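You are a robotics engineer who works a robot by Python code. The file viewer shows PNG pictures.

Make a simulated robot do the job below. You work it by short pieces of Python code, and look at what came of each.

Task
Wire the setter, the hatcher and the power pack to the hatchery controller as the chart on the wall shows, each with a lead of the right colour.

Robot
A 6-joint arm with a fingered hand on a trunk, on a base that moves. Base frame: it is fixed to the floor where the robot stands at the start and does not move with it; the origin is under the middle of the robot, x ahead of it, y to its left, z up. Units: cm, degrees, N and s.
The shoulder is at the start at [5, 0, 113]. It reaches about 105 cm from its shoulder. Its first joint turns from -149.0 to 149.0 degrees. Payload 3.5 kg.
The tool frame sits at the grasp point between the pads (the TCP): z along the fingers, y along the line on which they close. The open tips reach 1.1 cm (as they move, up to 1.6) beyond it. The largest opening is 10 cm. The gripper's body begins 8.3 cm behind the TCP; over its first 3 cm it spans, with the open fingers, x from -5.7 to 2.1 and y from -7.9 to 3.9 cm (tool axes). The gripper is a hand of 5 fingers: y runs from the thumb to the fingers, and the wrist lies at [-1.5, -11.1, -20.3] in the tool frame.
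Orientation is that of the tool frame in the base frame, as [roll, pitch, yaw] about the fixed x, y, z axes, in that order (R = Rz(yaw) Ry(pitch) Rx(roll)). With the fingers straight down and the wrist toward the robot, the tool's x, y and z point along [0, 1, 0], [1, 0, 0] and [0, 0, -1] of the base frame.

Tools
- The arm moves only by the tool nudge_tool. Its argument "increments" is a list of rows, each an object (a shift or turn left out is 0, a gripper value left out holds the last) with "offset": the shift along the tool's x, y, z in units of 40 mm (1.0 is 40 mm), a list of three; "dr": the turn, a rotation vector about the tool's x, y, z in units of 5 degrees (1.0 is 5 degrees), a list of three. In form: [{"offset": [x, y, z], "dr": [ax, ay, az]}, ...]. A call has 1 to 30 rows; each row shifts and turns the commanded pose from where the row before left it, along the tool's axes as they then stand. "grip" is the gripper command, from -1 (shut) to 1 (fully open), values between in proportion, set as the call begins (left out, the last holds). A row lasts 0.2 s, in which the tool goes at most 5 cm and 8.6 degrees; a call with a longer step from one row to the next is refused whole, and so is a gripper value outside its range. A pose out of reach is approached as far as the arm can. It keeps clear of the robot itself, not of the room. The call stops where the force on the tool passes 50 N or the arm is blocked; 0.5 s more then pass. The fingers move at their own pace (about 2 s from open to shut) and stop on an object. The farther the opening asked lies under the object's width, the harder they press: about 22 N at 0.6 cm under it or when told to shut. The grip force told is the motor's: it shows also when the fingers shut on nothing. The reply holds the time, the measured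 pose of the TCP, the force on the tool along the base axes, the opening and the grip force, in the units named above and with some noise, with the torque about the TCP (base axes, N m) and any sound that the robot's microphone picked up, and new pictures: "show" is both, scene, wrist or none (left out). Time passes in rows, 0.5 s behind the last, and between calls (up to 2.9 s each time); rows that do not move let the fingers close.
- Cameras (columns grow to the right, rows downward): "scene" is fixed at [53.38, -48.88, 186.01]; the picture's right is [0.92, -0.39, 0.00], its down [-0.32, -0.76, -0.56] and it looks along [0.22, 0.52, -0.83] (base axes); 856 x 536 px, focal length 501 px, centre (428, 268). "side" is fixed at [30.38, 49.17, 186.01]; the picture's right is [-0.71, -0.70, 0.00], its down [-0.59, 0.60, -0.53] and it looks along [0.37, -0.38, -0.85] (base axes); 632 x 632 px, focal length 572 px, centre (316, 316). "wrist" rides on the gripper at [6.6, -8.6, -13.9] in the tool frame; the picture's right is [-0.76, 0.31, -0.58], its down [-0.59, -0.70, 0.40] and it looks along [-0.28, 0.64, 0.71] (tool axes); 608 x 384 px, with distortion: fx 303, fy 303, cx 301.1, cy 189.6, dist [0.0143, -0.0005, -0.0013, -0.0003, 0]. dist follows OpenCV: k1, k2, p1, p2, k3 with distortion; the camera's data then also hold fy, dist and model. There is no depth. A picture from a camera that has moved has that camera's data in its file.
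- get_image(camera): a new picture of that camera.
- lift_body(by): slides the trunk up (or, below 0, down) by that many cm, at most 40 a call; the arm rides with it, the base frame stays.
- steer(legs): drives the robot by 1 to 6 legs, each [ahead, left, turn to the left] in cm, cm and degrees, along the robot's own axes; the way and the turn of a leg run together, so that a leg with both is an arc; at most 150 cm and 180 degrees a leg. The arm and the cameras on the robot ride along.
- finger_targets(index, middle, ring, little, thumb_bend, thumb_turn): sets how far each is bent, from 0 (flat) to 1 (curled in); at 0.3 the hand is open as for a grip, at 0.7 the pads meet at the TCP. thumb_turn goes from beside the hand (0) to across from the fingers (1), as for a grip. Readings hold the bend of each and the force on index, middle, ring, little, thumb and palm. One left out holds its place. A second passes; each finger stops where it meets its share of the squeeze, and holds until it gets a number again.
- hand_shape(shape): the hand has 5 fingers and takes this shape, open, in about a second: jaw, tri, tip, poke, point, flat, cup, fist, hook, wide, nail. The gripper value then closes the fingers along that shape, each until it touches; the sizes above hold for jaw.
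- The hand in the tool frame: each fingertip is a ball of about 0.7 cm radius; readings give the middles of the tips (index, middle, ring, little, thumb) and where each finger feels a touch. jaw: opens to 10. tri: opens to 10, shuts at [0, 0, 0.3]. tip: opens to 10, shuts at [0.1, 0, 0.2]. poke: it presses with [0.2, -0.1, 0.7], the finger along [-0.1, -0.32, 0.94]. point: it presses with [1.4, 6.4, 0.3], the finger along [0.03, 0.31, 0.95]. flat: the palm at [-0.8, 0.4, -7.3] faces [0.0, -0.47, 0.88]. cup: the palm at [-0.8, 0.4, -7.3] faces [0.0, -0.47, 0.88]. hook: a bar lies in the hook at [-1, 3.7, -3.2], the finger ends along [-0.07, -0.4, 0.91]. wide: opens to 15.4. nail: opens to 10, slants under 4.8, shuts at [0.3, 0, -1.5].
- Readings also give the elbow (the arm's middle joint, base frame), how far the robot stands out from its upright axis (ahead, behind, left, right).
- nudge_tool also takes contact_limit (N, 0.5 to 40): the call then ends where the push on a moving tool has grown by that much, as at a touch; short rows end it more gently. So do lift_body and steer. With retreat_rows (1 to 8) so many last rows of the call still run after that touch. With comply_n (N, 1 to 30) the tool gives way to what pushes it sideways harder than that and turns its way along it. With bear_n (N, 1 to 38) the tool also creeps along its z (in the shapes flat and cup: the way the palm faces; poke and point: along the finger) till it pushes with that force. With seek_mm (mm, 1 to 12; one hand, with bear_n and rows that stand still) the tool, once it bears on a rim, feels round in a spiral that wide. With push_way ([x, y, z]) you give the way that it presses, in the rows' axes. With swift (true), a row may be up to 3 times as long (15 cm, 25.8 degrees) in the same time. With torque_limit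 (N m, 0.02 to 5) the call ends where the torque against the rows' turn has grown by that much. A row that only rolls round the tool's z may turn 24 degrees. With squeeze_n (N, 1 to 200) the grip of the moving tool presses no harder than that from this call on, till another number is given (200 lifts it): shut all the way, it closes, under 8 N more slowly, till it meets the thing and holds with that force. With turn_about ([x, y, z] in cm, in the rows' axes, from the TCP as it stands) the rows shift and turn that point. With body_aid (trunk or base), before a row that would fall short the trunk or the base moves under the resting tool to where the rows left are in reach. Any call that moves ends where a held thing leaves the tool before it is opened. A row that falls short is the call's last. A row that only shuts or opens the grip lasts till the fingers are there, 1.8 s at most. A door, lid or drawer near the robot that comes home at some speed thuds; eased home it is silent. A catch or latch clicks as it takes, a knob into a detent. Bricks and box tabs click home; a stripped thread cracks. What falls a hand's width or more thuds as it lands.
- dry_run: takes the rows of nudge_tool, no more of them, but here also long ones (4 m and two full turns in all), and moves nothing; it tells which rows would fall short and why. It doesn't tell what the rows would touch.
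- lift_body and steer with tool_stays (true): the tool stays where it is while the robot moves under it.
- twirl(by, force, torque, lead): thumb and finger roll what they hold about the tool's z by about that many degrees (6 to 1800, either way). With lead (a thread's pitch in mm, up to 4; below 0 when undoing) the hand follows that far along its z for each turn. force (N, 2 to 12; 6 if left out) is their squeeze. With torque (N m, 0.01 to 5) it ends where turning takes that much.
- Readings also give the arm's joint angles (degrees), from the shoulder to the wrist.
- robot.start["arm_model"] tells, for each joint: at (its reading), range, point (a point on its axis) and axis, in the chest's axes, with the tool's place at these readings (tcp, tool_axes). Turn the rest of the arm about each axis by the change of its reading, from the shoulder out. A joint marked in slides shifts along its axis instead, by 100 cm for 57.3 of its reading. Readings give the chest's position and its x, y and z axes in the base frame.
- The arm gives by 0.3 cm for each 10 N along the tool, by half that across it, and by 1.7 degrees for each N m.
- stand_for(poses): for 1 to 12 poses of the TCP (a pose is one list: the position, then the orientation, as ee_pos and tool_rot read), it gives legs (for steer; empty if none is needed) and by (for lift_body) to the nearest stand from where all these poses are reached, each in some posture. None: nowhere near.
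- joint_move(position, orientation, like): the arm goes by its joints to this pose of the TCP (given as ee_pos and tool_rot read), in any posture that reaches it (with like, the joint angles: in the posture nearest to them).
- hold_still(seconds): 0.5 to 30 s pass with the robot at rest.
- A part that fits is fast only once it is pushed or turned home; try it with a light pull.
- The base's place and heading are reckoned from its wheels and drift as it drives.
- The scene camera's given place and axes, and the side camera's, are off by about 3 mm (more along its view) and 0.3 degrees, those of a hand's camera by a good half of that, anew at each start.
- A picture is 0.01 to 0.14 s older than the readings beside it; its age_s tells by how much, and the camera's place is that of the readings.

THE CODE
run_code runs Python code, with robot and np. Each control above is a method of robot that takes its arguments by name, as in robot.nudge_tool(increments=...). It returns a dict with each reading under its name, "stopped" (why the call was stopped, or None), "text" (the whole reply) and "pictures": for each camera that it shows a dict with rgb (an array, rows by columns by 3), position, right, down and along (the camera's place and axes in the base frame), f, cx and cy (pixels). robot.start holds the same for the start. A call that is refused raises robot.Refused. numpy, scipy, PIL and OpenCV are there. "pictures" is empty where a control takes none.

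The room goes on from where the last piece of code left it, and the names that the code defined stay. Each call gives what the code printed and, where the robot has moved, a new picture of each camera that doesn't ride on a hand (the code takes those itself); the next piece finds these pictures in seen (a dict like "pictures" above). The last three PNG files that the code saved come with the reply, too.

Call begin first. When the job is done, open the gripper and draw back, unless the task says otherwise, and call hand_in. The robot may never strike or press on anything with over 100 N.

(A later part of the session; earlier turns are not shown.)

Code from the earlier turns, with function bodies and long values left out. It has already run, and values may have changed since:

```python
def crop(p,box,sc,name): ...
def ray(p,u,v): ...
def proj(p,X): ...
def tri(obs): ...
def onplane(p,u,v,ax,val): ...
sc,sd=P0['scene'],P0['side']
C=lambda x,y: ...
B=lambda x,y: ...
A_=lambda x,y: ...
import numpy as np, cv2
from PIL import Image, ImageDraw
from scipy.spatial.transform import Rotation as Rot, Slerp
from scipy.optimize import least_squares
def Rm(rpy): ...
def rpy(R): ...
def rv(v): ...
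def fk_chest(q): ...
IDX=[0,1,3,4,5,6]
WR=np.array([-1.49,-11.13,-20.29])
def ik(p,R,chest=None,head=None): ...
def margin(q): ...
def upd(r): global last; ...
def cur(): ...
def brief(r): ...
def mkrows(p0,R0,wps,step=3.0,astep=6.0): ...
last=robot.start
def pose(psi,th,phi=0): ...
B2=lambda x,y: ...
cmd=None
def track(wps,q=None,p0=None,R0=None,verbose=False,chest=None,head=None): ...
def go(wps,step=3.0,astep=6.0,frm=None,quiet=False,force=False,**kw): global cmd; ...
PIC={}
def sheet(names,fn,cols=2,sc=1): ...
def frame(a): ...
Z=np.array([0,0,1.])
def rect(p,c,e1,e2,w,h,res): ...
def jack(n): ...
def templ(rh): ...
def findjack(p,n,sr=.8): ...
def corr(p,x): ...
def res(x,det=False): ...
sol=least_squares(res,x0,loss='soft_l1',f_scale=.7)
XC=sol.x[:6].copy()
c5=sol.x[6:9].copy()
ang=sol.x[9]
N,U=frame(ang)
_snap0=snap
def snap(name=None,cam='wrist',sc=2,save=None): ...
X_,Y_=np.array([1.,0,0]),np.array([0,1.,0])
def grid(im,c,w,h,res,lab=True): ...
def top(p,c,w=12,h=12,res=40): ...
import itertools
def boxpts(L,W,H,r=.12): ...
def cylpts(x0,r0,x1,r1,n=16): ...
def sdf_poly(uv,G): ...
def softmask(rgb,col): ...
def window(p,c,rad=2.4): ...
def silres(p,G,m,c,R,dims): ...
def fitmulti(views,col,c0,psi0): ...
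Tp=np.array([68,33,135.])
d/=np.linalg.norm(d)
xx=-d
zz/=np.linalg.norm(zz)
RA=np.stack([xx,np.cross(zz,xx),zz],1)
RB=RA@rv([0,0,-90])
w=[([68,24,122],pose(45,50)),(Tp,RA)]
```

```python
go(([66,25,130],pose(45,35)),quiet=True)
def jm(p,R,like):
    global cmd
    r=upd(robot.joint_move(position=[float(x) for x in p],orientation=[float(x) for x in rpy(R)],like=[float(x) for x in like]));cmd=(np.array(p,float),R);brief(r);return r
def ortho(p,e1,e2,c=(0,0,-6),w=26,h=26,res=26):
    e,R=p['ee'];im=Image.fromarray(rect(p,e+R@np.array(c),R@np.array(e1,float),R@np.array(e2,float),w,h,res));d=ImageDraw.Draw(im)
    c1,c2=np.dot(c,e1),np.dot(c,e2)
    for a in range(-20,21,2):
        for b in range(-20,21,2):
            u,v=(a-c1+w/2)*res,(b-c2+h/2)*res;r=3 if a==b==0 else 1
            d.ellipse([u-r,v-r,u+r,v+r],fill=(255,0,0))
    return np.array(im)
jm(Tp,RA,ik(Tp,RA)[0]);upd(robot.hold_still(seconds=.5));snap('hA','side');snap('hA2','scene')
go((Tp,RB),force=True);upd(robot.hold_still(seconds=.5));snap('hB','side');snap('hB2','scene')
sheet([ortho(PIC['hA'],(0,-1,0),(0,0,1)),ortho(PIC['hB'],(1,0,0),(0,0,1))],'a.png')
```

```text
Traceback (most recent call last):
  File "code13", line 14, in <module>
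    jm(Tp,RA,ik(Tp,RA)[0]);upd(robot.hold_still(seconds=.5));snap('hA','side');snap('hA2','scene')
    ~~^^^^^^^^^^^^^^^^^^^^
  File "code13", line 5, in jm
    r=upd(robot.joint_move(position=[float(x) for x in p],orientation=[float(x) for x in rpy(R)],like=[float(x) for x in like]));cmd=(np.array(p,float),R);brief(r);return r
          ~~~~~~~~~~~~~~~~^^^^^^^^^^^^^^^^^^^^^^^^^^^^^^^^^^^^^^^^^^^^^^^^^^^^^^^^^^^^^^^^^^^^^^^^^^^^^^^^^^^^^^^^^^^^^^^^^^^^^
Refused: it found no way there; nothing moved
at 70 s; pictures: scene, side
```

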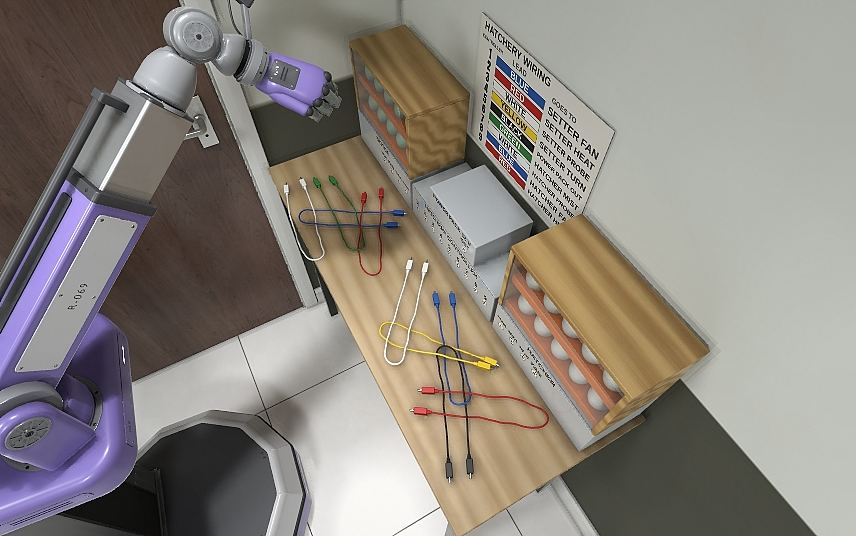

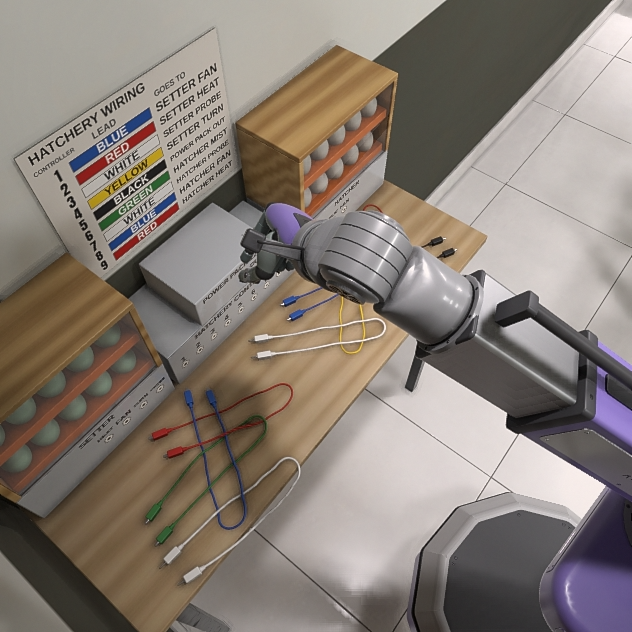

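```python
def fkw(q,chest=None,head=None):
    if chest is None: cp=np.array(last['chest position']);CA=np.array(last['chest axes']).T
    else: cp=np.array(chest,float);CA=rv([0,0,head or 0])
    p,R,_=fk_chest(q);R=CA@R;u,_,vt=np.linalg.svd(R);return cp+CA@p,u@vt
def jpath(q1,q0=None,n=None):
    q0=np.array(last['joint angles'],float) if q0 is None else q0
    n=n or max(2,int(np.abs(q1-q0).max()/4)+1)
    return [fkw(q0+(q1-q0)*k/n) for k in range(1,n+1)]
def findview(cam,ax,q0):
    def f(x):
        q=np.array([x[0],x[1],0,x[2],x[3],x[4],x[5]]);p,R=fkw(q);d=cam['position']-p;L=np.linalg.norm(d)
        uv=proj(cam,p+R@[0,0,-6])[0]
        return np.r_[(R@np.array(ax)-d/L)*60,max(0,135-p[2]),max(0,p[0]-75),max(0,p[1]-40),(L-48)*.2,(uv-[cam['cx'],cam['cy']])/60,(q-q0)*.01]
    s=least_squares(f,q0[IDX],bounds=([-60,90,2,-150,-105,-160],[60,130,17,150,-18,160]));x=s.x
    q=np.array([x[0],x[1],0,x[2],x[3],x[4],x[5]]);return q,s.cost,fkw(q)[0]
q0=np.array(last['joint angles'])
for cam,nm in((sd,'side'),(sc,'scene')):
    for ax in([1,0,0],[0,1,0],[0,-1,0],[-1,0,0]):
        print(nm,ax,*findview(cam,ax,q0))
```

```text
side [1, 0, 0] [-20.52 130.     0.     2.    53.91 -63.82  26.23] 0.4921292698045797 [ 47.17  36.47 143.1 ]
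side [0, 1, 0] [ -56.54  103.83    0.      2.   -150.    -74.09   83.28] 4.017121512594812 [ 45.72  36.84 143.46]
side [0, -1, 0] [ -26.15  130.      0.      9.5    34.4  -105.    107.32] 0.9725843210226296 [ 50.12  39.27 138.84]
side [-1, 0, 0] [ -51.04  116.12    0.      2.09 -117.23  -59.67  -29.69] 1.0583439960010346 [ 50.8   26.75 148.44]
scene [1, 0, 0] [ 19.99 123.91   0.     3.83  -9.69 -29.47 136.54] 0.4364559049161928 [ 68.72 -23.18 148.6 ]
scene [0, 1, 0] [  6.34 116.21   0.     9.28 -98.86 -77.71  83.81] 0.32485798237990776 [ 65.01 -28.97 143.91]
scene [0, -1, 0] [ 35.06 124.94   0.     8.56  62.64 -67.89 160.  ] 0.9428214282751254 [ 69.61 -23.78 148.19]
scene [-1, 0, 0] [  9.39 127.     0.    10.96 -55.36 -79.75 -26.2 ] 0.6753885582853646 [ 62.8  -28.73 143.19]
at 70 s; pictures: none, as the robot has not moved
```

```python
def jgo(q,**kw):
    w=jpath(q);print('min z',min(a[0][2] for a in w),'max x',max(a[0][0] for a in w))
    return go(w,**kw)
qa=findview(sc,[0,1,0],q0)[0];qb=findview(sc,[1,0,0],q0)[0];qc=findview(sc,[0,-1,0],q0)[0]
jgo(qa);upd(robot.hold_still(seconds=.5));snap('hA','scene')
jgo(qb);upd(robot.hold_still(seconds=.5));snap('hB','scene')
jgo(qc);upd(robot.hold_still(seconds=.5));snap('hC','scene')
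sheet([ortho(PIC['hA'],(1,0,0),(0,0,1),w=22),ortho(PIC['hB'],(0,-1,0),(0,0,1),c=(0,-3,-6),w=22),ortho(PIC['hC'],(-1,0,0),(0,0,1),w=22)],'a.png',cols=3)
```

```text
min z 130.25358916845013 max x 72.18031681862485
t 77.5 pos [65.02, -28.87, 143.94] rot [113.0, -17.9, 5.2] F [-1.1, 0.8, 0.4] gap 1.3 gf 0.1 ff [0.0, 0.1, 0.0, 0.1, 0.1, 0.0] q [6.1, 116.3, 0.0, 9.3, -99.0, -78.2, 83.8]   
  err [0.01 0.1  0.03] [ 0.04 -0.19 -0.15]
min z 139.97265805877043 max x 71.78842957342628
t 85.0 pos [68.74, -23.35, 148.68] rot [-45.3, -51.4, -120.8] F [0.4, 0.3, -0.1] gap 1.3 gf 0.0 ff [0.0, 0.0, 0.1, 0.1, 0.1, 0.0] q [19.9, 124.1, 0.0, 3.8, -10.0, -29.5, 136.7]   
  err [-0.05 -0.04  0.07] [-0.08  0.04 -0.02]
min z 145.58030779391302 max x 70.89514268372565
t 89.7 pos [69.48, -24.12, 148.12] rot [-61.6, 26.8, -72.9] F [-0.2, 0.2, 0.0] gap 1.3 gf 0.1 ff [0.1, 0.0, 0.1, 0.1, 0.0, 0.0] q [35.2, 125.1, 0.0, 8.5, 62.5, -67.9, 160.0]   
  err [-0.16 -0.18 -0.11] [-0.16 -0.06 -0.03]
at 90 s; pictures: scene, side, a.png
```

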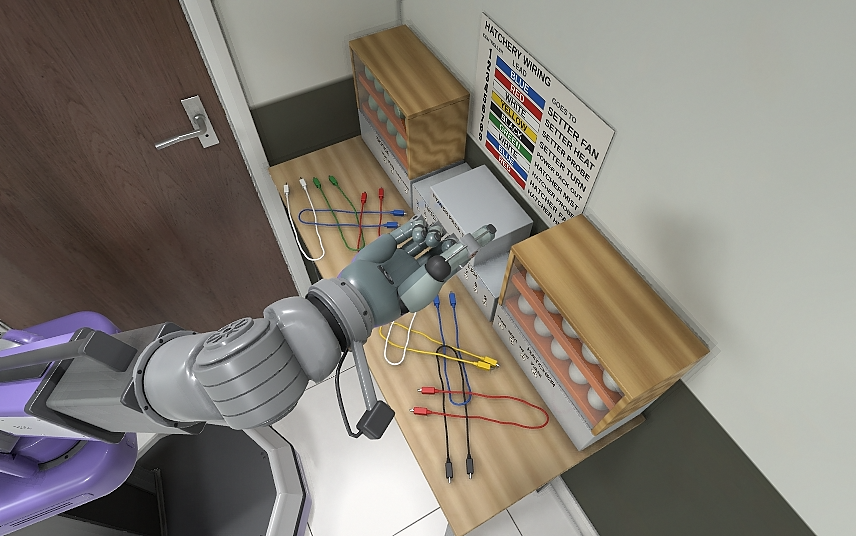

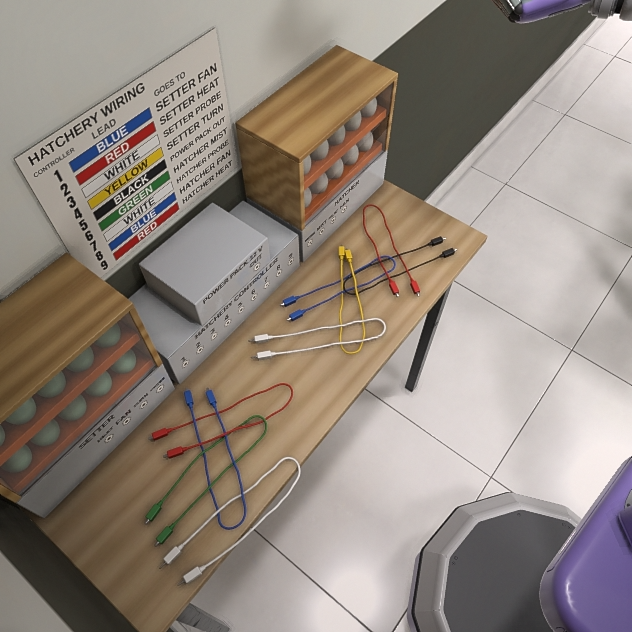

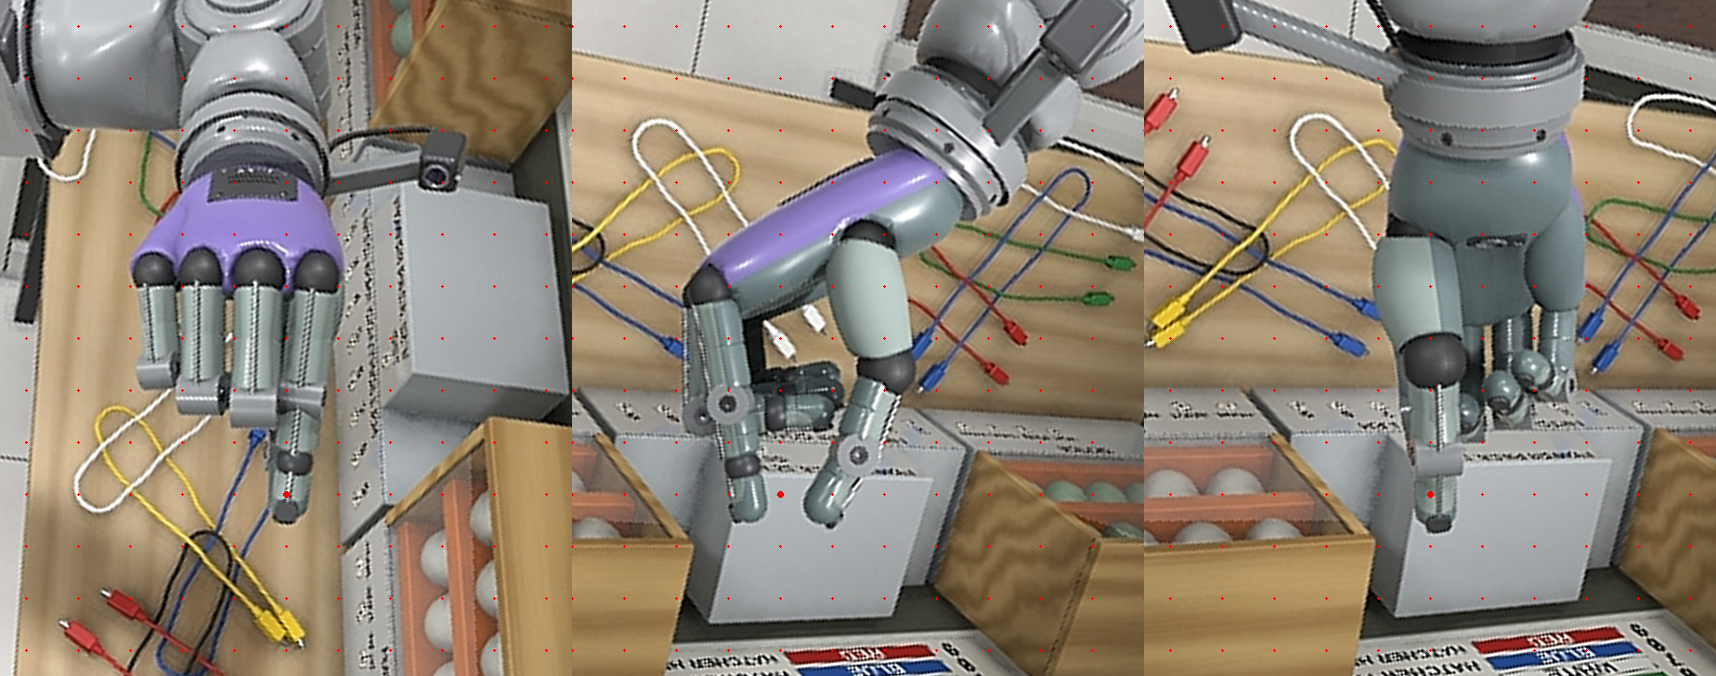

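```python
q1=[q for q in ik([66,0,125],pose(30,30)) if q[5]<0][0];print(q1)
jgo(q1)
def topmap(p,c=(72,14,82.2),w=108,h=46,res=13):
    im=Image.fromarray(rect(p,c,-Y_,-X_,w,h,res));d=ImageDraw.Draw(im)
    for y in range(-40,70,5):
        u=(c[1]+w/2-y)*res;d.line([u,0,u,8],fill=(0,0,0));d.text((u+2,8),str(y),fill=(255,0,0))
    for x in range(45,100,5):
        v=(c[0]+h/2-x)*res;d.line([0,v,8,v],fill=(0,0,0));d.text((9,v-5),str(x),fill=(255,0,0))
    return np.array(im)
# refine fixed cameras on jacks + plugs later; first look
sheet([topmap(sc,c=(72,14,83.3)),topmap(sd,c=(72,14,83.3))],'a.png',cols=1)
sheet([top(PIC['c4'],[70,36,82.3],24,24,30),top(PIC['c6'],[70,36,82.3],24,24,30),top(PIC['v1'],[74,-10,82.3],24,24,30),top(PIC['c11'],[74,-5,82.3],24,24,30)],'b.png')
```

```text
[ -4.85 122.28   0.     3.51 -22.25 -81.23  70.2 ]
min z 125.03194840235564 max x 72.05769050571014
t 100.5 pos [65.97, 0.04, 125.02] rot [179.8, -29.8, 29.9] F [0.0, 0.9, 0.3] gap 1.3 gf 0.1 ff [0.1, 0.0, 0.1, 0.1, 0.0, 0.0] q [-4.9, 122.4, 0.0, 3.4, -22.5, -81.5, 70.2]   
  err [-0.02  0.   -0.01] [-0.27  0.1  -0.22]
at 101 s; pictures: scene, side, a.png, b.png
```

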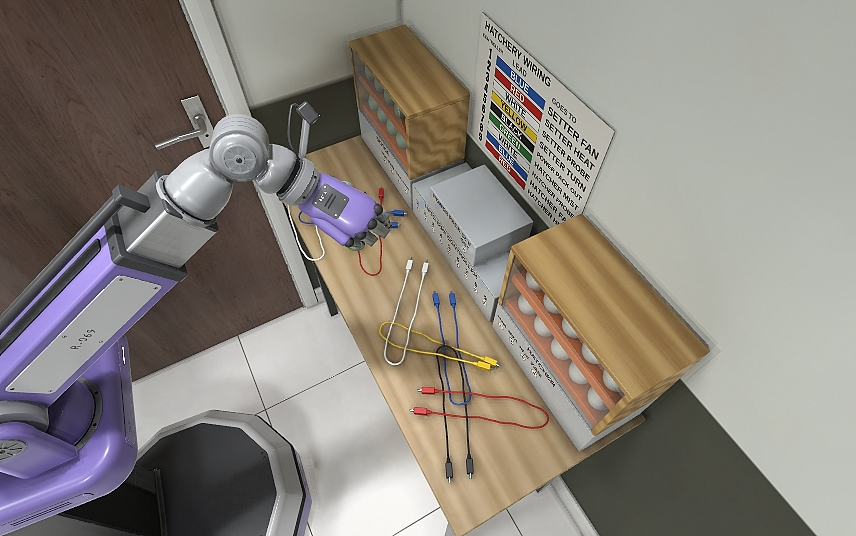

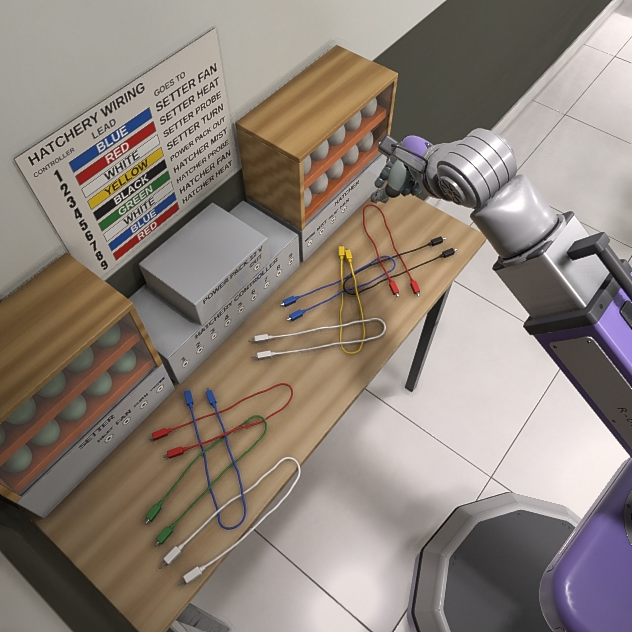

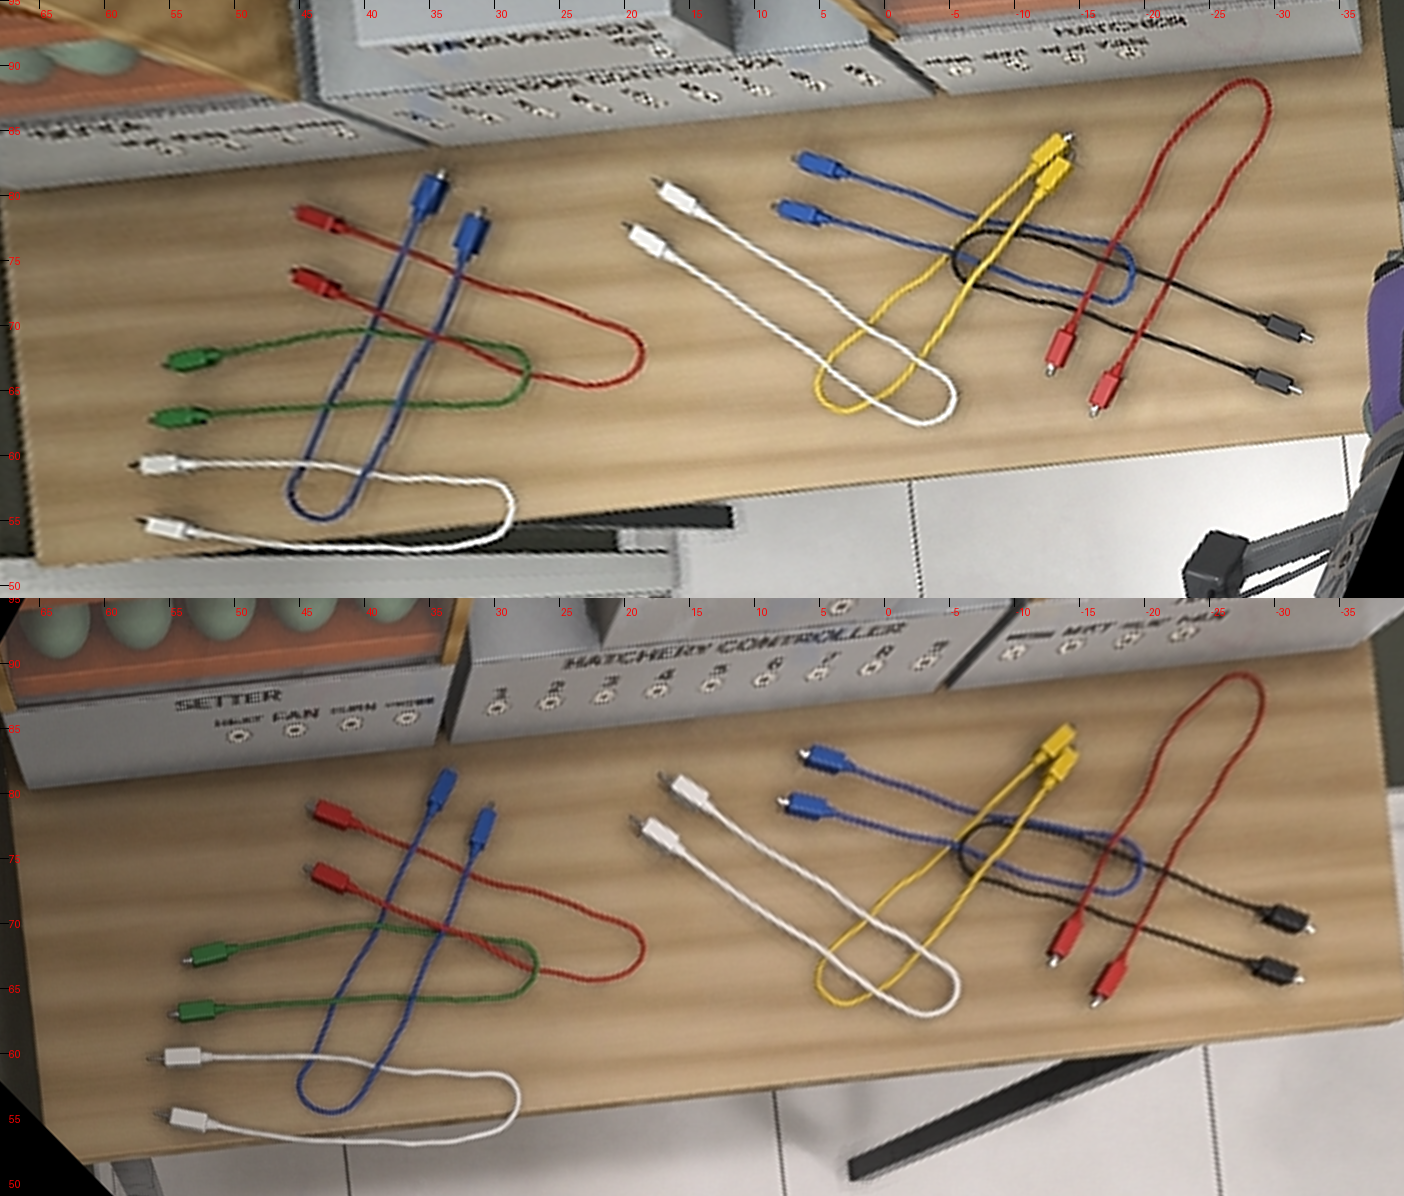

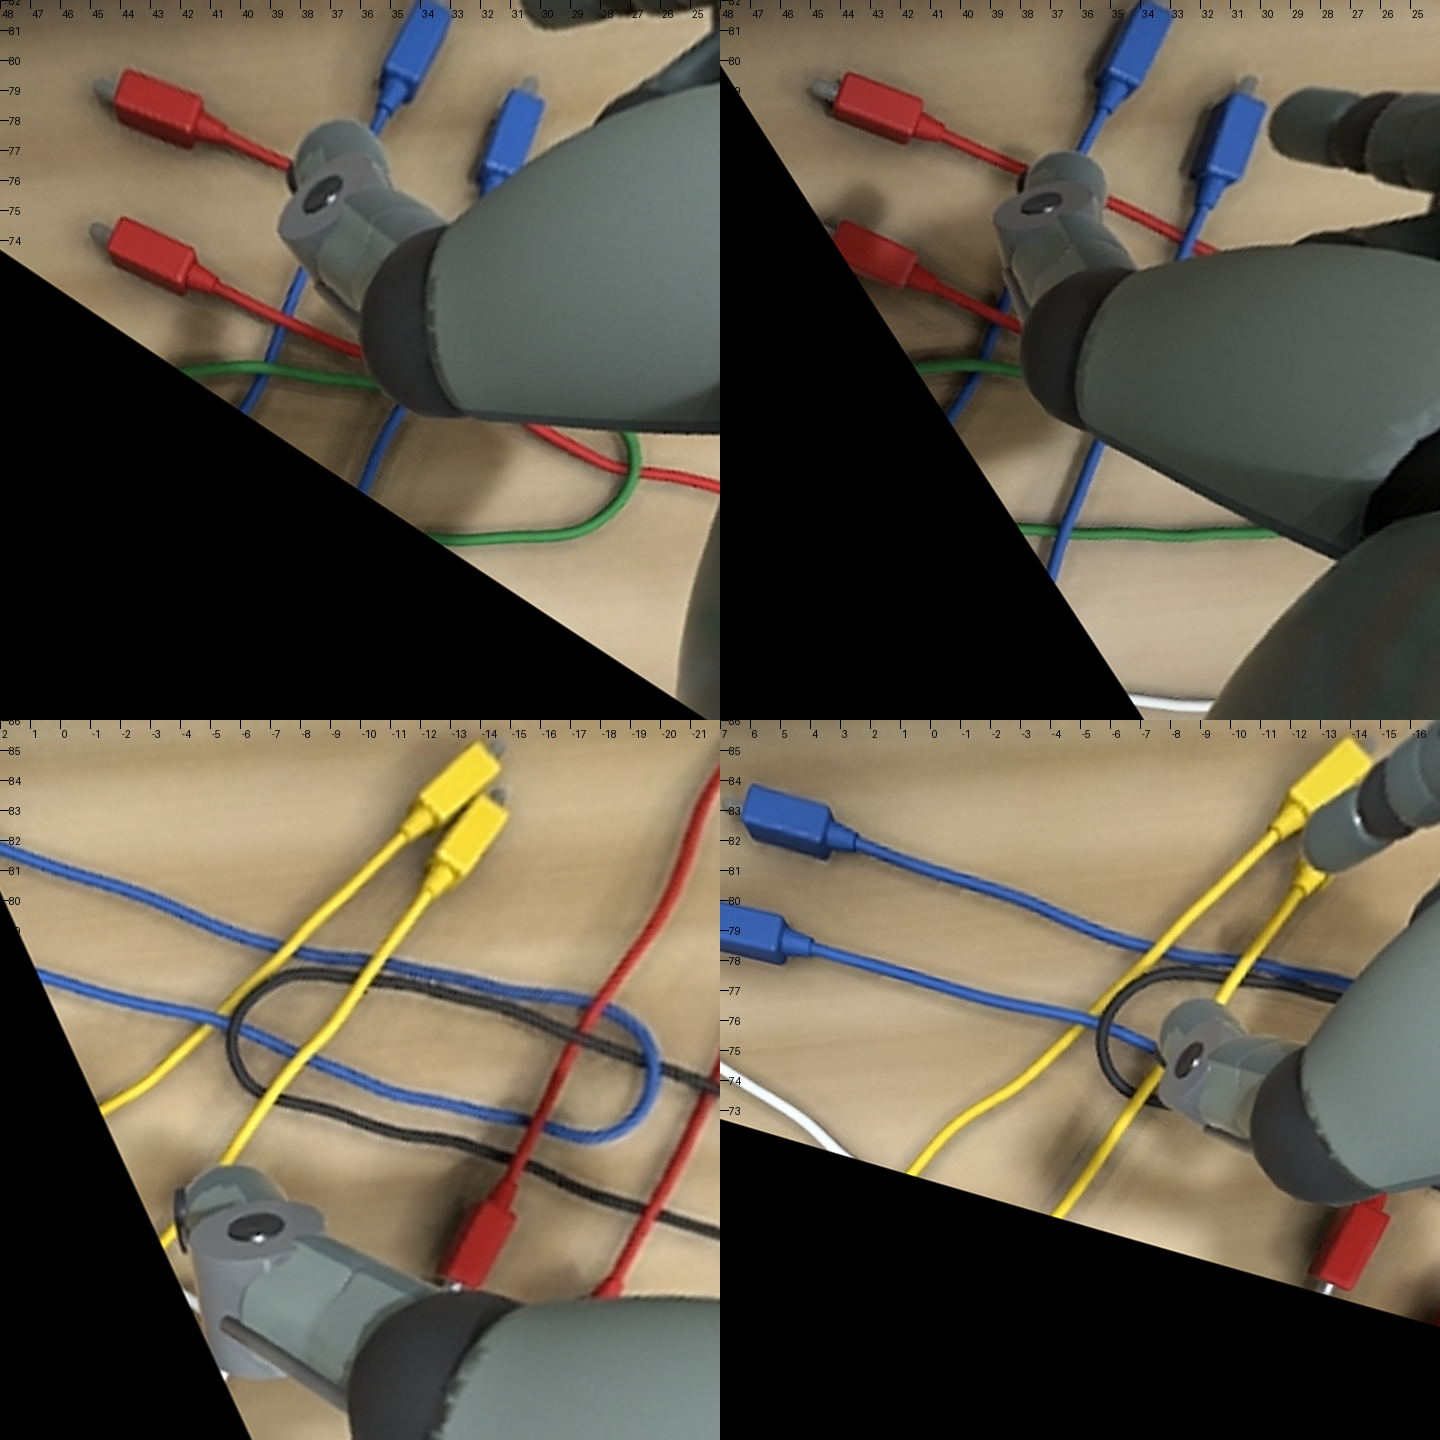

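```python
Rcam_t=None
p=PIC['c5'];e,R=p['ee'];CAMP=np.array([6.55,-8.62,-13.87]);CAMR=R.T@np.stack([p['right'],p['down'],p['along']],1);CAMP=R.T@(p['position']-e)
def aim(X,R,z,px=(170,200)):
    d=R@CAMR@np.array([(px[0]-301.1)/303,(px[1]-189.6)/303,1]);o=R@CAMP
    t=(X[2]-z-o[2])/d[2];return np.array([X[0]-o[0]-t*d[0],X[1]-o[1]-t*d[1],z]),R
T=[([66,1,82.3],25),([75,-7,82.3],25),([73,-18,82.3],15),([73,35,82.3],40),([67,33,82.3],40),([61,41,82.3],40)]
go(([66,0,100],pose(25,15)),quiet=True)
for i,(X,ps) in enumerate(T):
    w=aim(X,pose(ps,12),89);print(w[0],track([w]))
    go(w,quiet=True);upd(robot.hold_still(seconds=.5));snap(f'x{i}')
sheet([top(PIC[f'x{i}'],T[i][0],14,14,36) for i in range(6)],'a.png',cols=3)
```

```text
[57.26 -0.74 89.  ] (np.float64(-8.2), np.float64(1.8), array([ -9.1 ,  84.19,   0.  ,  -2.72, -35.53, -66.27,  87.61]))
Traceback (most recent call last):
  File "code17", line 11, in <module>
    go(w,quiet=True);upd(robot.hold_still(seconds=.5));snap(f'x{i}')
    ~~^^^^^^^^^^^^^^
RuntimeError: path bad margin -8.2 jump 1.8 q [ -9.1   84.19   0.    -2.72 -35.53 -66.27  87.61]
at 103 s; pictures: scene, side
```

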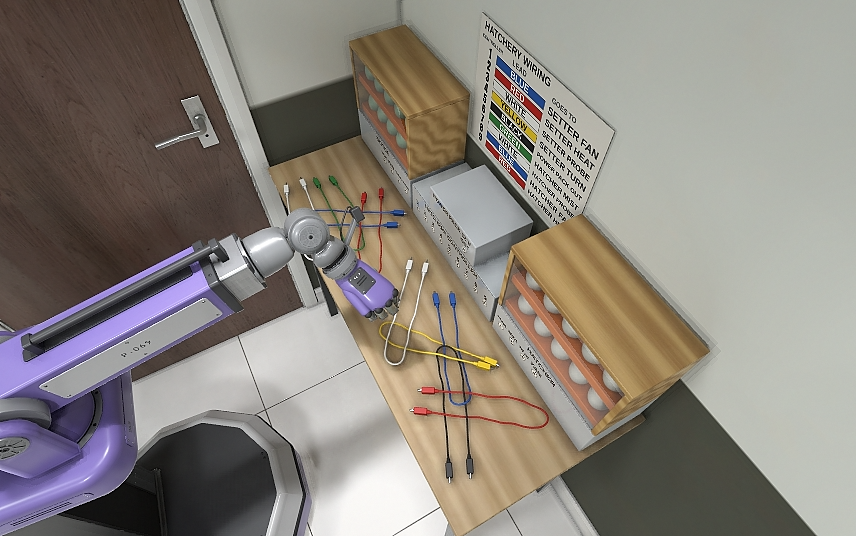

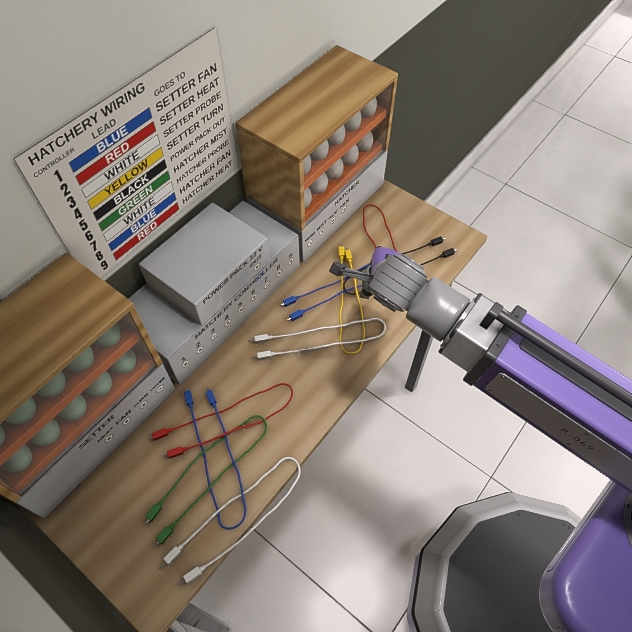

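```python
def look(X,z=89,psis=(25,40,10,55,70,-5,85),th=12,name=None,px=(170,200)):
    for ps in psis:
        w=aim(X,pose(ps,th),z,px)
        mm,js,_=track([w])
        if mm>2 and js<20: break
    else: raise RuntimeError('no view')
    go(w,quiet=True);upd(robot.hold_still(seconds=.5));return snap(name)
T=[([66,1,82.3],(70,85)),([75,-7,82.3],(40,55)),([73,-18,82.3],(25,40,55)),([73,35,82.3],(40,55)),([67,33,82.3],(40,55)),([61,41,82.3],(40,55,25))]
for i,(X,ps) in enumerate(T):
    try: look(X,90,ps,8,f'x{i}')
    except RuntimeError as e: print(i,e);PIC[f'x{i}']=PIC['c12']
sheet([top(PIC[f'x{i}'],T[i][0],14,14,36) for i in range(6)],'a.png',cols=3)
```

```text
0 no view
at 115 s; pictures: scene, side, a.png
```

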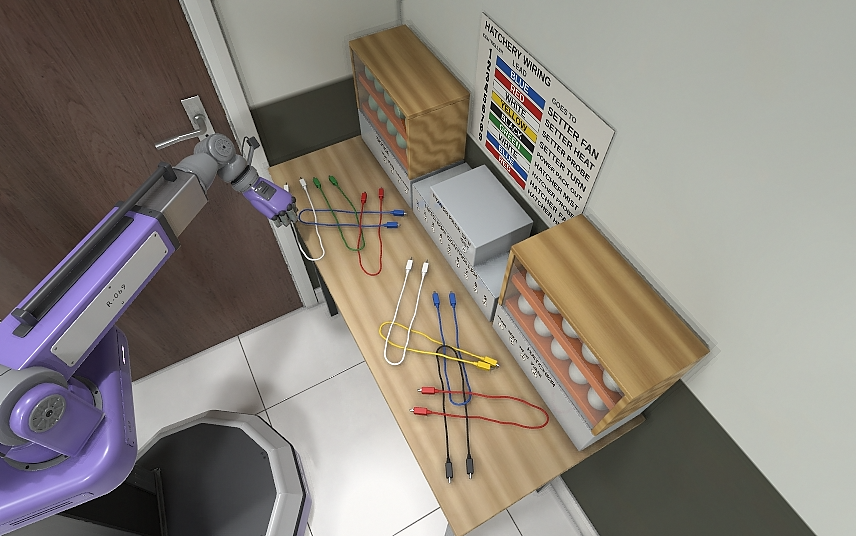

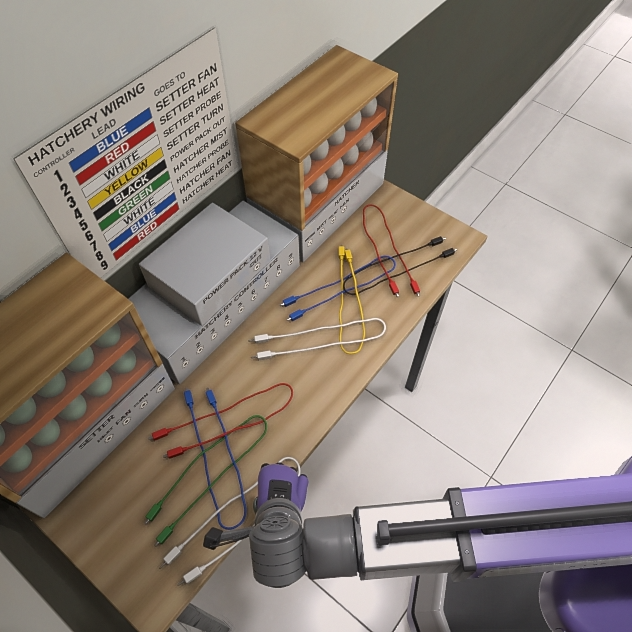

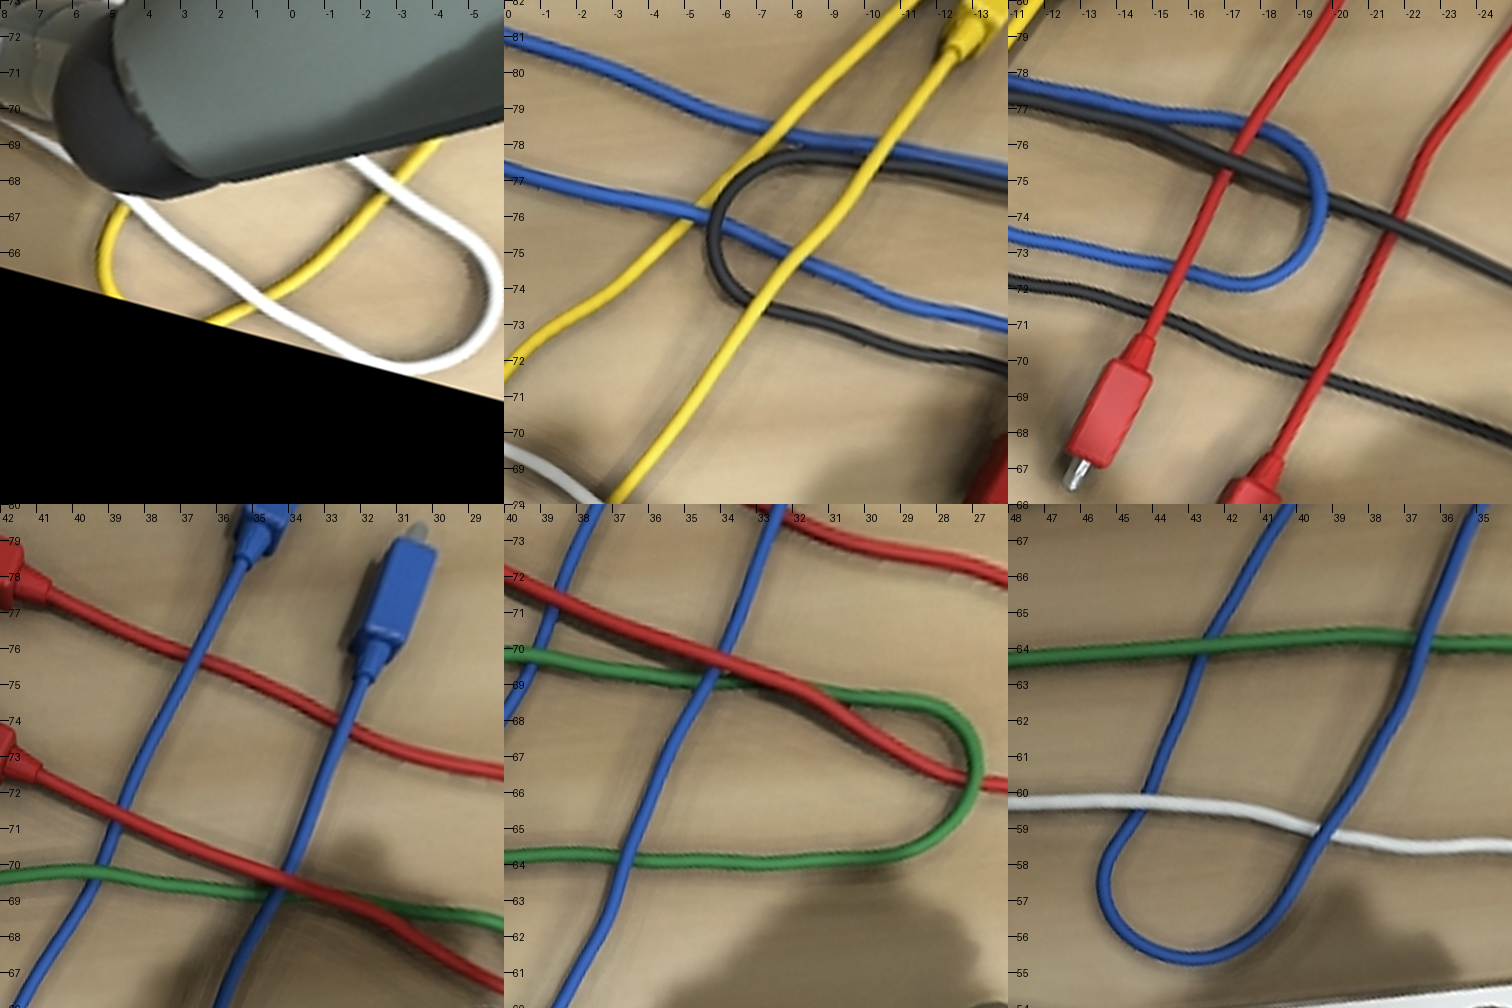

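```python
SPH=np.array([[.25,1.7,-1.2,.7],[.6,2.2,-3.4,.9],[.85,2.5,-5.7,.95],[1.1,2.9,-8,1.15],[-1.1,2.7,-3.3,.85],[-3.1,2.6,-3.8,.85],[-4.7,2.4,-4.6,.8],
 [-1,2.9,-8.2,1.1],[-3.2,2.9,-8.2,1.1],[-4.9,2.5,-8.2,1.1],[-.3,-3.1,-1.5,.9],[0,-4.1,-4.6,1.25],[.3,-3.4,-7.3,1.7],[-1.5,-1,-10.5,3.5],[-1.5,-5.5,-12.8,3.6],[-1.5,-8,-16,3.6],
 [-1.5,-11.1,-20.3,5.3],[6.95,-9.3,-14.8,2.0],[3.5,-7.5,-13.5,1.2],[4.5,-10,-16.5,1.5]])
ZT=82.0
def pf(X):
    X=np.atleast_2d(X)-c5;return np.stack([X@N,-X@U,X[:,2]+c5[2]],1)   # depth into panel, right, z
BOX={'setter':([0,-52,ZT],[17,-19.8,112.5]),'hatcher':([0,19.8,ZT],[17,52,112.5]),'ctrl':([0,-19,ZT],[15,19,92.9]),'pp':([0,-9.9,92],[14,9.9,100]),
     'table':([-30.5,-53,ZT-4],[20,54,ZT]),'wall':([18,-100,0],[40,100,250]),'lwall':([-200,-80,0],[40,-53,250]),'handle':([-62,-55,95],[-40,-45,112])}
def clear(p,R,arm=True):
    C=np.array(p)+SPH[:,:3]@R.T;r=SPH[:,3]
    if arm:
        w=np.array(p)+R@WR;s=np.array(last['chest position'])+np.array(last['chest axes']).T@[4.94,0,0];d=(s-w)/np.linalg.norm(s-w)
        C=np.vstack([C]+[w+d*t for t in(5,10,15,20,28,36)]);r=np.r_[r,4.8,5.5,6.5,6.5,8,8]
    Q=pf(C);out={}
    for n,(lo,hi) in BOX.items():
        dd=np.linalg.norm(np.maximum(0,np.maximum(np.array(lo)-Q,Q-np.array(hi))),axis=1)-r
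        out[n]=(round(float(dd.min()),2),int(dd.argmin()))
    n=min(out,key=lambda k:out[k][0]);return out[n][0],n,out[n][1]
def pathclear(wps,p0=None,R0=None):
    if p0 is None:p0,R0=cur()
    best=(99,)
    for p1,R1 in wps:
        p1=np.array(p1,float);w=Rot.from_matrix(R0.T@R1).as_rotvec()
        n=max(1,int(np.ceil(max(np.linalg.norm(p1-p0)/1.5,np.degrees(np.linalg.norm(w))/4))))
        for k in range(1,n+1): best=min(best,clear(p0+(p1-p0)*k/n,R0@Rot.from_rotvec(w*k/n).as_matrix()))
        p0,R0=p1,R1
    return best
_go0=go
def go(wps,minc=0.4,**kw):
    if isinstance(wps,tuple): wps=[wps]
    c=pathclear(wps)
    if c[0]<minc: raise RuntimeError(f'clearance {c}')
    return _go0(wps,**kw)
def gripto(gap,n=6,**kw):
    return upd(robot.nudge_tool(increments=[{}]*n,grip=float(np.clip(gap/5-1,-1,1)),**kw))
BALL=np.array([.05,0,.33])
def at(X,R): return np.array(X,float)-R@BALL,R     # tool pose which puts the middle of the tip balls at X
R=pose(70,30)
go([([60,35,97],pose(50,20)),at([69,13,86],R)],quiet=True)
gripto(2.4)
r=go(at([69,13,82.2],R),step=.25,contact_limit=2.5,minc=0)
print(r['text'])
r=upd(robot.hold_still(seconds=1));brief(r);print(r['mean force']);e,Rr=cur();print('balls',e+np.array(r['fingertips'])[[0,4]]@Rr.T)
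snap(save='a.png')
```

```text
t 122.6 pos [68.98, 12.71, 83.33] rot [-179.9, -30.0, 69.6] F [-0.4, 0.7, 1.5] gap 2.84 gf 0.0 ff [0.0, 0.0, 0.1, 0.0, 0.8, 0.0] q [-6.7, 75.6, 0.0, 2.0, 9.4, -29.8, 31.2] STOP: stopped in row 15: the force on the tool changed by as much as was asked; the commanded pose now lies on the row's line, as far along as the tool got 
time_s: 122.6
ee_pos: [68.98, 12.71, 83.33]
tool_rot: [-179.9, -30.0, 69.6]
contact_force: [-0.4, 0.7, 1.5]
moment: [0.0, 0.05, -0.03]
finger_gap: 2.84
gripper_force: 0.0
shape: tip
bend: [0.6, 0.91, 0.94, 0.96, 0.61, 1.0]
finger forces: [0.0, 0.0, 0.1, 0.0, 0.8, 0.0]
fingertips: [[-0.05, 1.92, 0.24], [-0.9, -1.21, -3.23], [-2.25, -1.71, -4.15], [-3.29, -1.54, -4.91], [-0.01, -2.03, 0.34]]
touch: [-, -, -, -, [-0.49, -1.96, 1.17]]
joint angles: [-6.7, 75.6, 0.0, 2.0, 9.4, -29.8, 31.2]
elbow: [44.84, 4.83, 102.82]
joints allow a turn about the tool's z of: [150.0, 0.0]
trunk travel left (down, up): [-62.5, 8.5]
robot x, y, heading: [0.01, -0.32, 0.3]
stands out: [72.3, 31.0, 31.0, 31.0]
chest position: [0.01, 0.09, 112.9]
chest axes: [[1.0, 0.0, -0.0005], [0.0, 1.0, -0.0008], [0.0005, 0.0008, 1.0]]
stopped in row 15: the force on the tool changed by as much as was asked; the commanded pose now lies on the row's line, as far along as the tool got
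t 123.6 pos [68.97, 12.7, 83.34] rot [-179.9, -30.0, 69.6] F [0.5, -0.5, 2.3] gap 2.8 gf 0.1 ff [0.0, 0.0, 0.0, 0.0, 1.9, 0.1] q [-6.7, 75.6, 0.0, 2.0, 9.4, -29.8, 31.2]   
[0.14, 0.25, 1.27]
balls [[70.8  12.1  83.1 ]
 [67.12 13.56 83.04]]
at 124 s; pictures: scene, side, a.png
```

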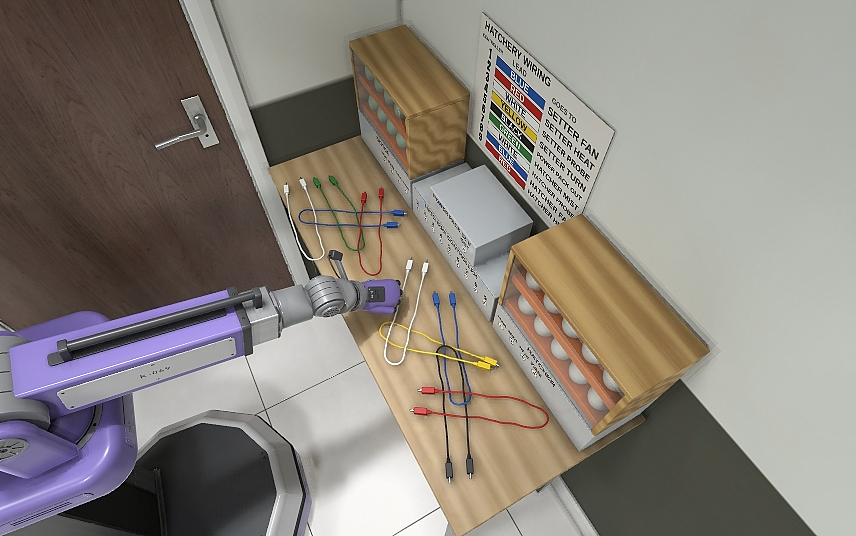

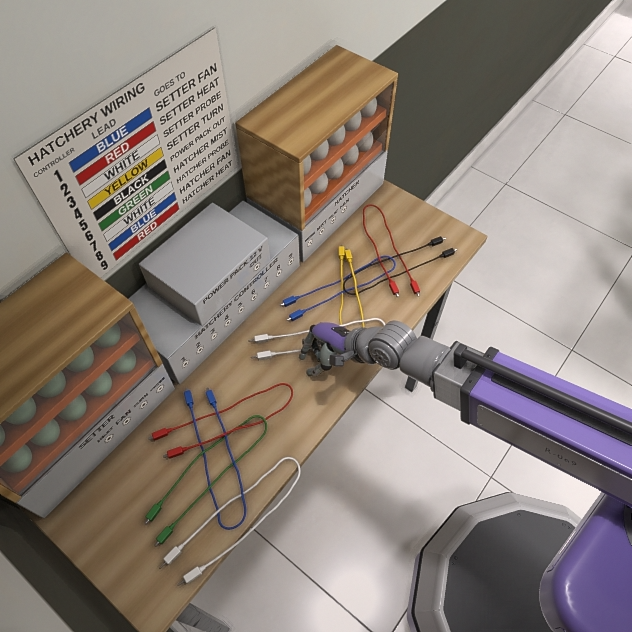

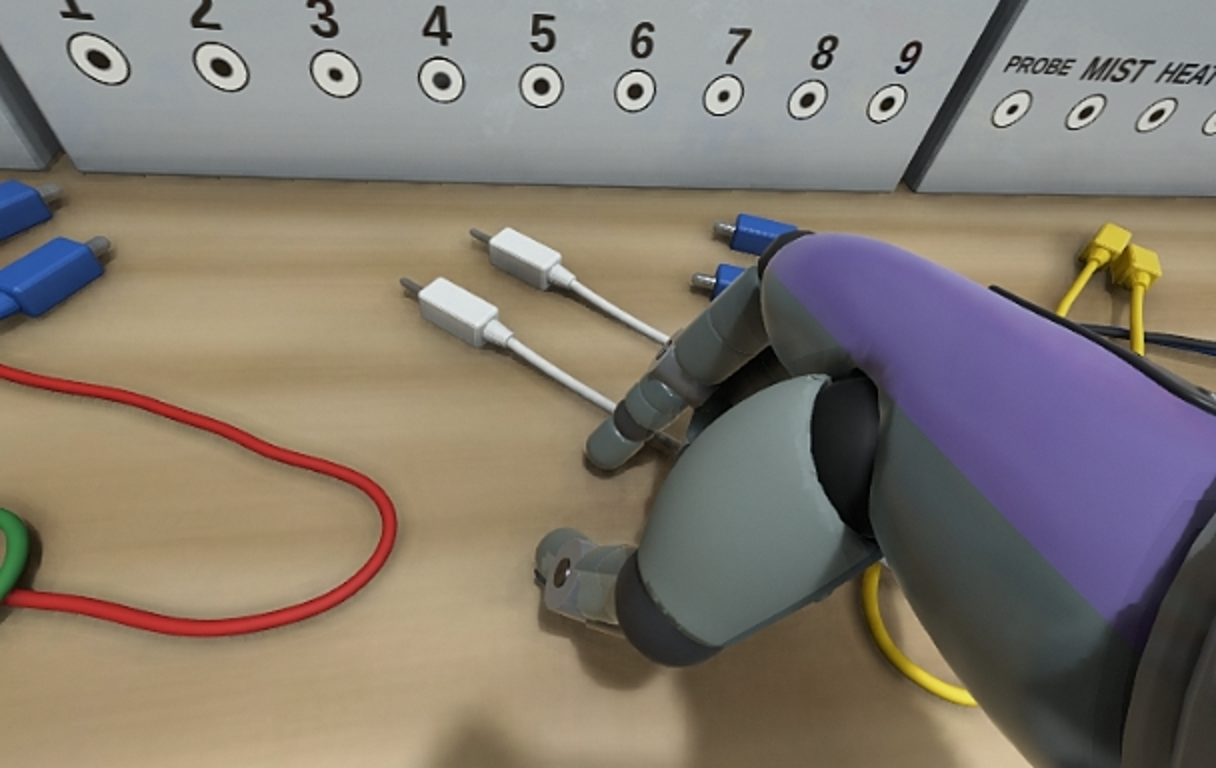

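```python
def balls():
    e,Rr=cur();return e+np.array(last['fingertips'])[[0,4]]@Rr.T
for th,ph,gap in((30,0,1.4),(30,6,1.4),(15,0,1.4),(0,0,1.4)):
    R=pose(70,th,ph)
    go(at([68,13,84.0],R),quiet=True,minc=0);gripto(gap,n=8)
    r=go(at([68,13,82.2],R),step=.1,contact_limit=2.5,minc=0,quiet=True)
    r=upd(robot.hold_still(seconds=1));print(th,ph,r['mean force'],r['finger forces'],r.get('touch'),'\n',r['fingertips'][0],r['fingertips'][4],balls()[:,2],r['finger_gap'])
go(at([68,13,86],pose(70,15)),quiet=True,minc=0)
p=PIC['c12']
print([round(onplane({**p,'position':np.array([(p['position']-c5)@N,0,p['position'][2]])},0,0,0,0)[2],2) for _ in ()])
Image.fromarray(rect(p,c5+[0,0,-3],-U,-Z,20,6,60)).save('a.png');print(c5[2]-3)
```

```text
t 130.0 pos [68.03, 12.85, 83.27] rot [179.9, -29.9, 70.0] F [0.5, -0.3, -0.1] gap 1.33 gf 0.1 ff [0.1, 0.0, 0.0, 0.0, 0.0, 0.0] q [-6.9, 75.4, 0.0, 1.5, 9.9, -29.7, 30.5] STOP: stopped in row 12: the force on the tool changed by as much as was asked; the commanded pose now lies on the row's line, as far along as the tool got 
30 0 [0.34, -0.03, -0.06] [0.1, 0.0, 0.0, 0.1, 0.0, 0.1] None 
 [0.12, 1.47, 0.21] [-0.03, -1.53, 0.35] [83.19 82.99] 1.33
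t 136.5 pos [68.02, 12.72, 83.28] rot [-173.3, -29.9, 66.8] F [0.2, -0.7, -0.2] gap 1.31 gf 0.0 ff [0.4, 0.0, 0.0, 0.0, 0.0, 0.0] q [-5.7, 76.8, 0.0, 2.2, 12.9, -36.3, 29.7] STOP: stopped in row 12: the force on the tool changed by as much as was asked; the commanded pose now lies on the row's line, as far along as the tool got 
30 6 [-0.05, 0.0, 0.78] [0.4, 0.0, 0.1, 0.0, 0.1, 0.1] [[-0.51, 1.75, 0.83], None, None, None, None] 
 [0.12, 1.47, 0.21] [-0.03, -1.53, 0.35] [83.02 83.13] 1.34
t 143.3 pos [68.0, 12.73, 83.35] rot [-179.9, -14.7, 69.8] F [0.0, 0.0, 0.5] gap 1.42 gf 0.1 ff [0.0, 0.0, 0.0, 0.0, 0.2, 0.1] q [-11.6, 78.6, 0.0, 2.5, -12.6, -40.6, 43.5] STOP: stopped in row 12: the force on the tool changed by as much as was asked; the commanded pose now lies on the row's line, as far along as the tool got 
15 0 [0.33, 0.03, 0.39] [0.0, 0.0, 0.1, 0.1, 0.4, 0.1] [None, None, None, None, [-0.6, -1.51, 1.16]] 
 [0.06, 1.43, 0.35] [-0.03, -1.53, 0.35] [83.03 83.02] 1.42
t 150.2 pos [67.91, 13.03, 83.13] rot [-179.9, -0.3, 70.3] F [0.6, 1.0, 0.7] gap 1.48 gf 0.0 ff [0.0, 0.0, 0.1, 0.1, 0.2, 0.0] q [-16.3, 80.2, 0.0, 3.9, -26.3, -51.8, 47.3] STOP: stopped in row 13: the force on the tool changed by as much as was asked; the commanded pose now lies on the row's line, as far along as the tool got 
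0 0 [0.19, 0.01, 0.01] [0.1, 0.0, 0.1, 0.1, 0.1, 0.1] None 
 [0.06, 1.43, 0.35] [-0.03, -1.53, 0.35] [82.79 82.79] 1.49
[]
83.61312366364048
at 152 s; pictures: scene, side, a.png
```

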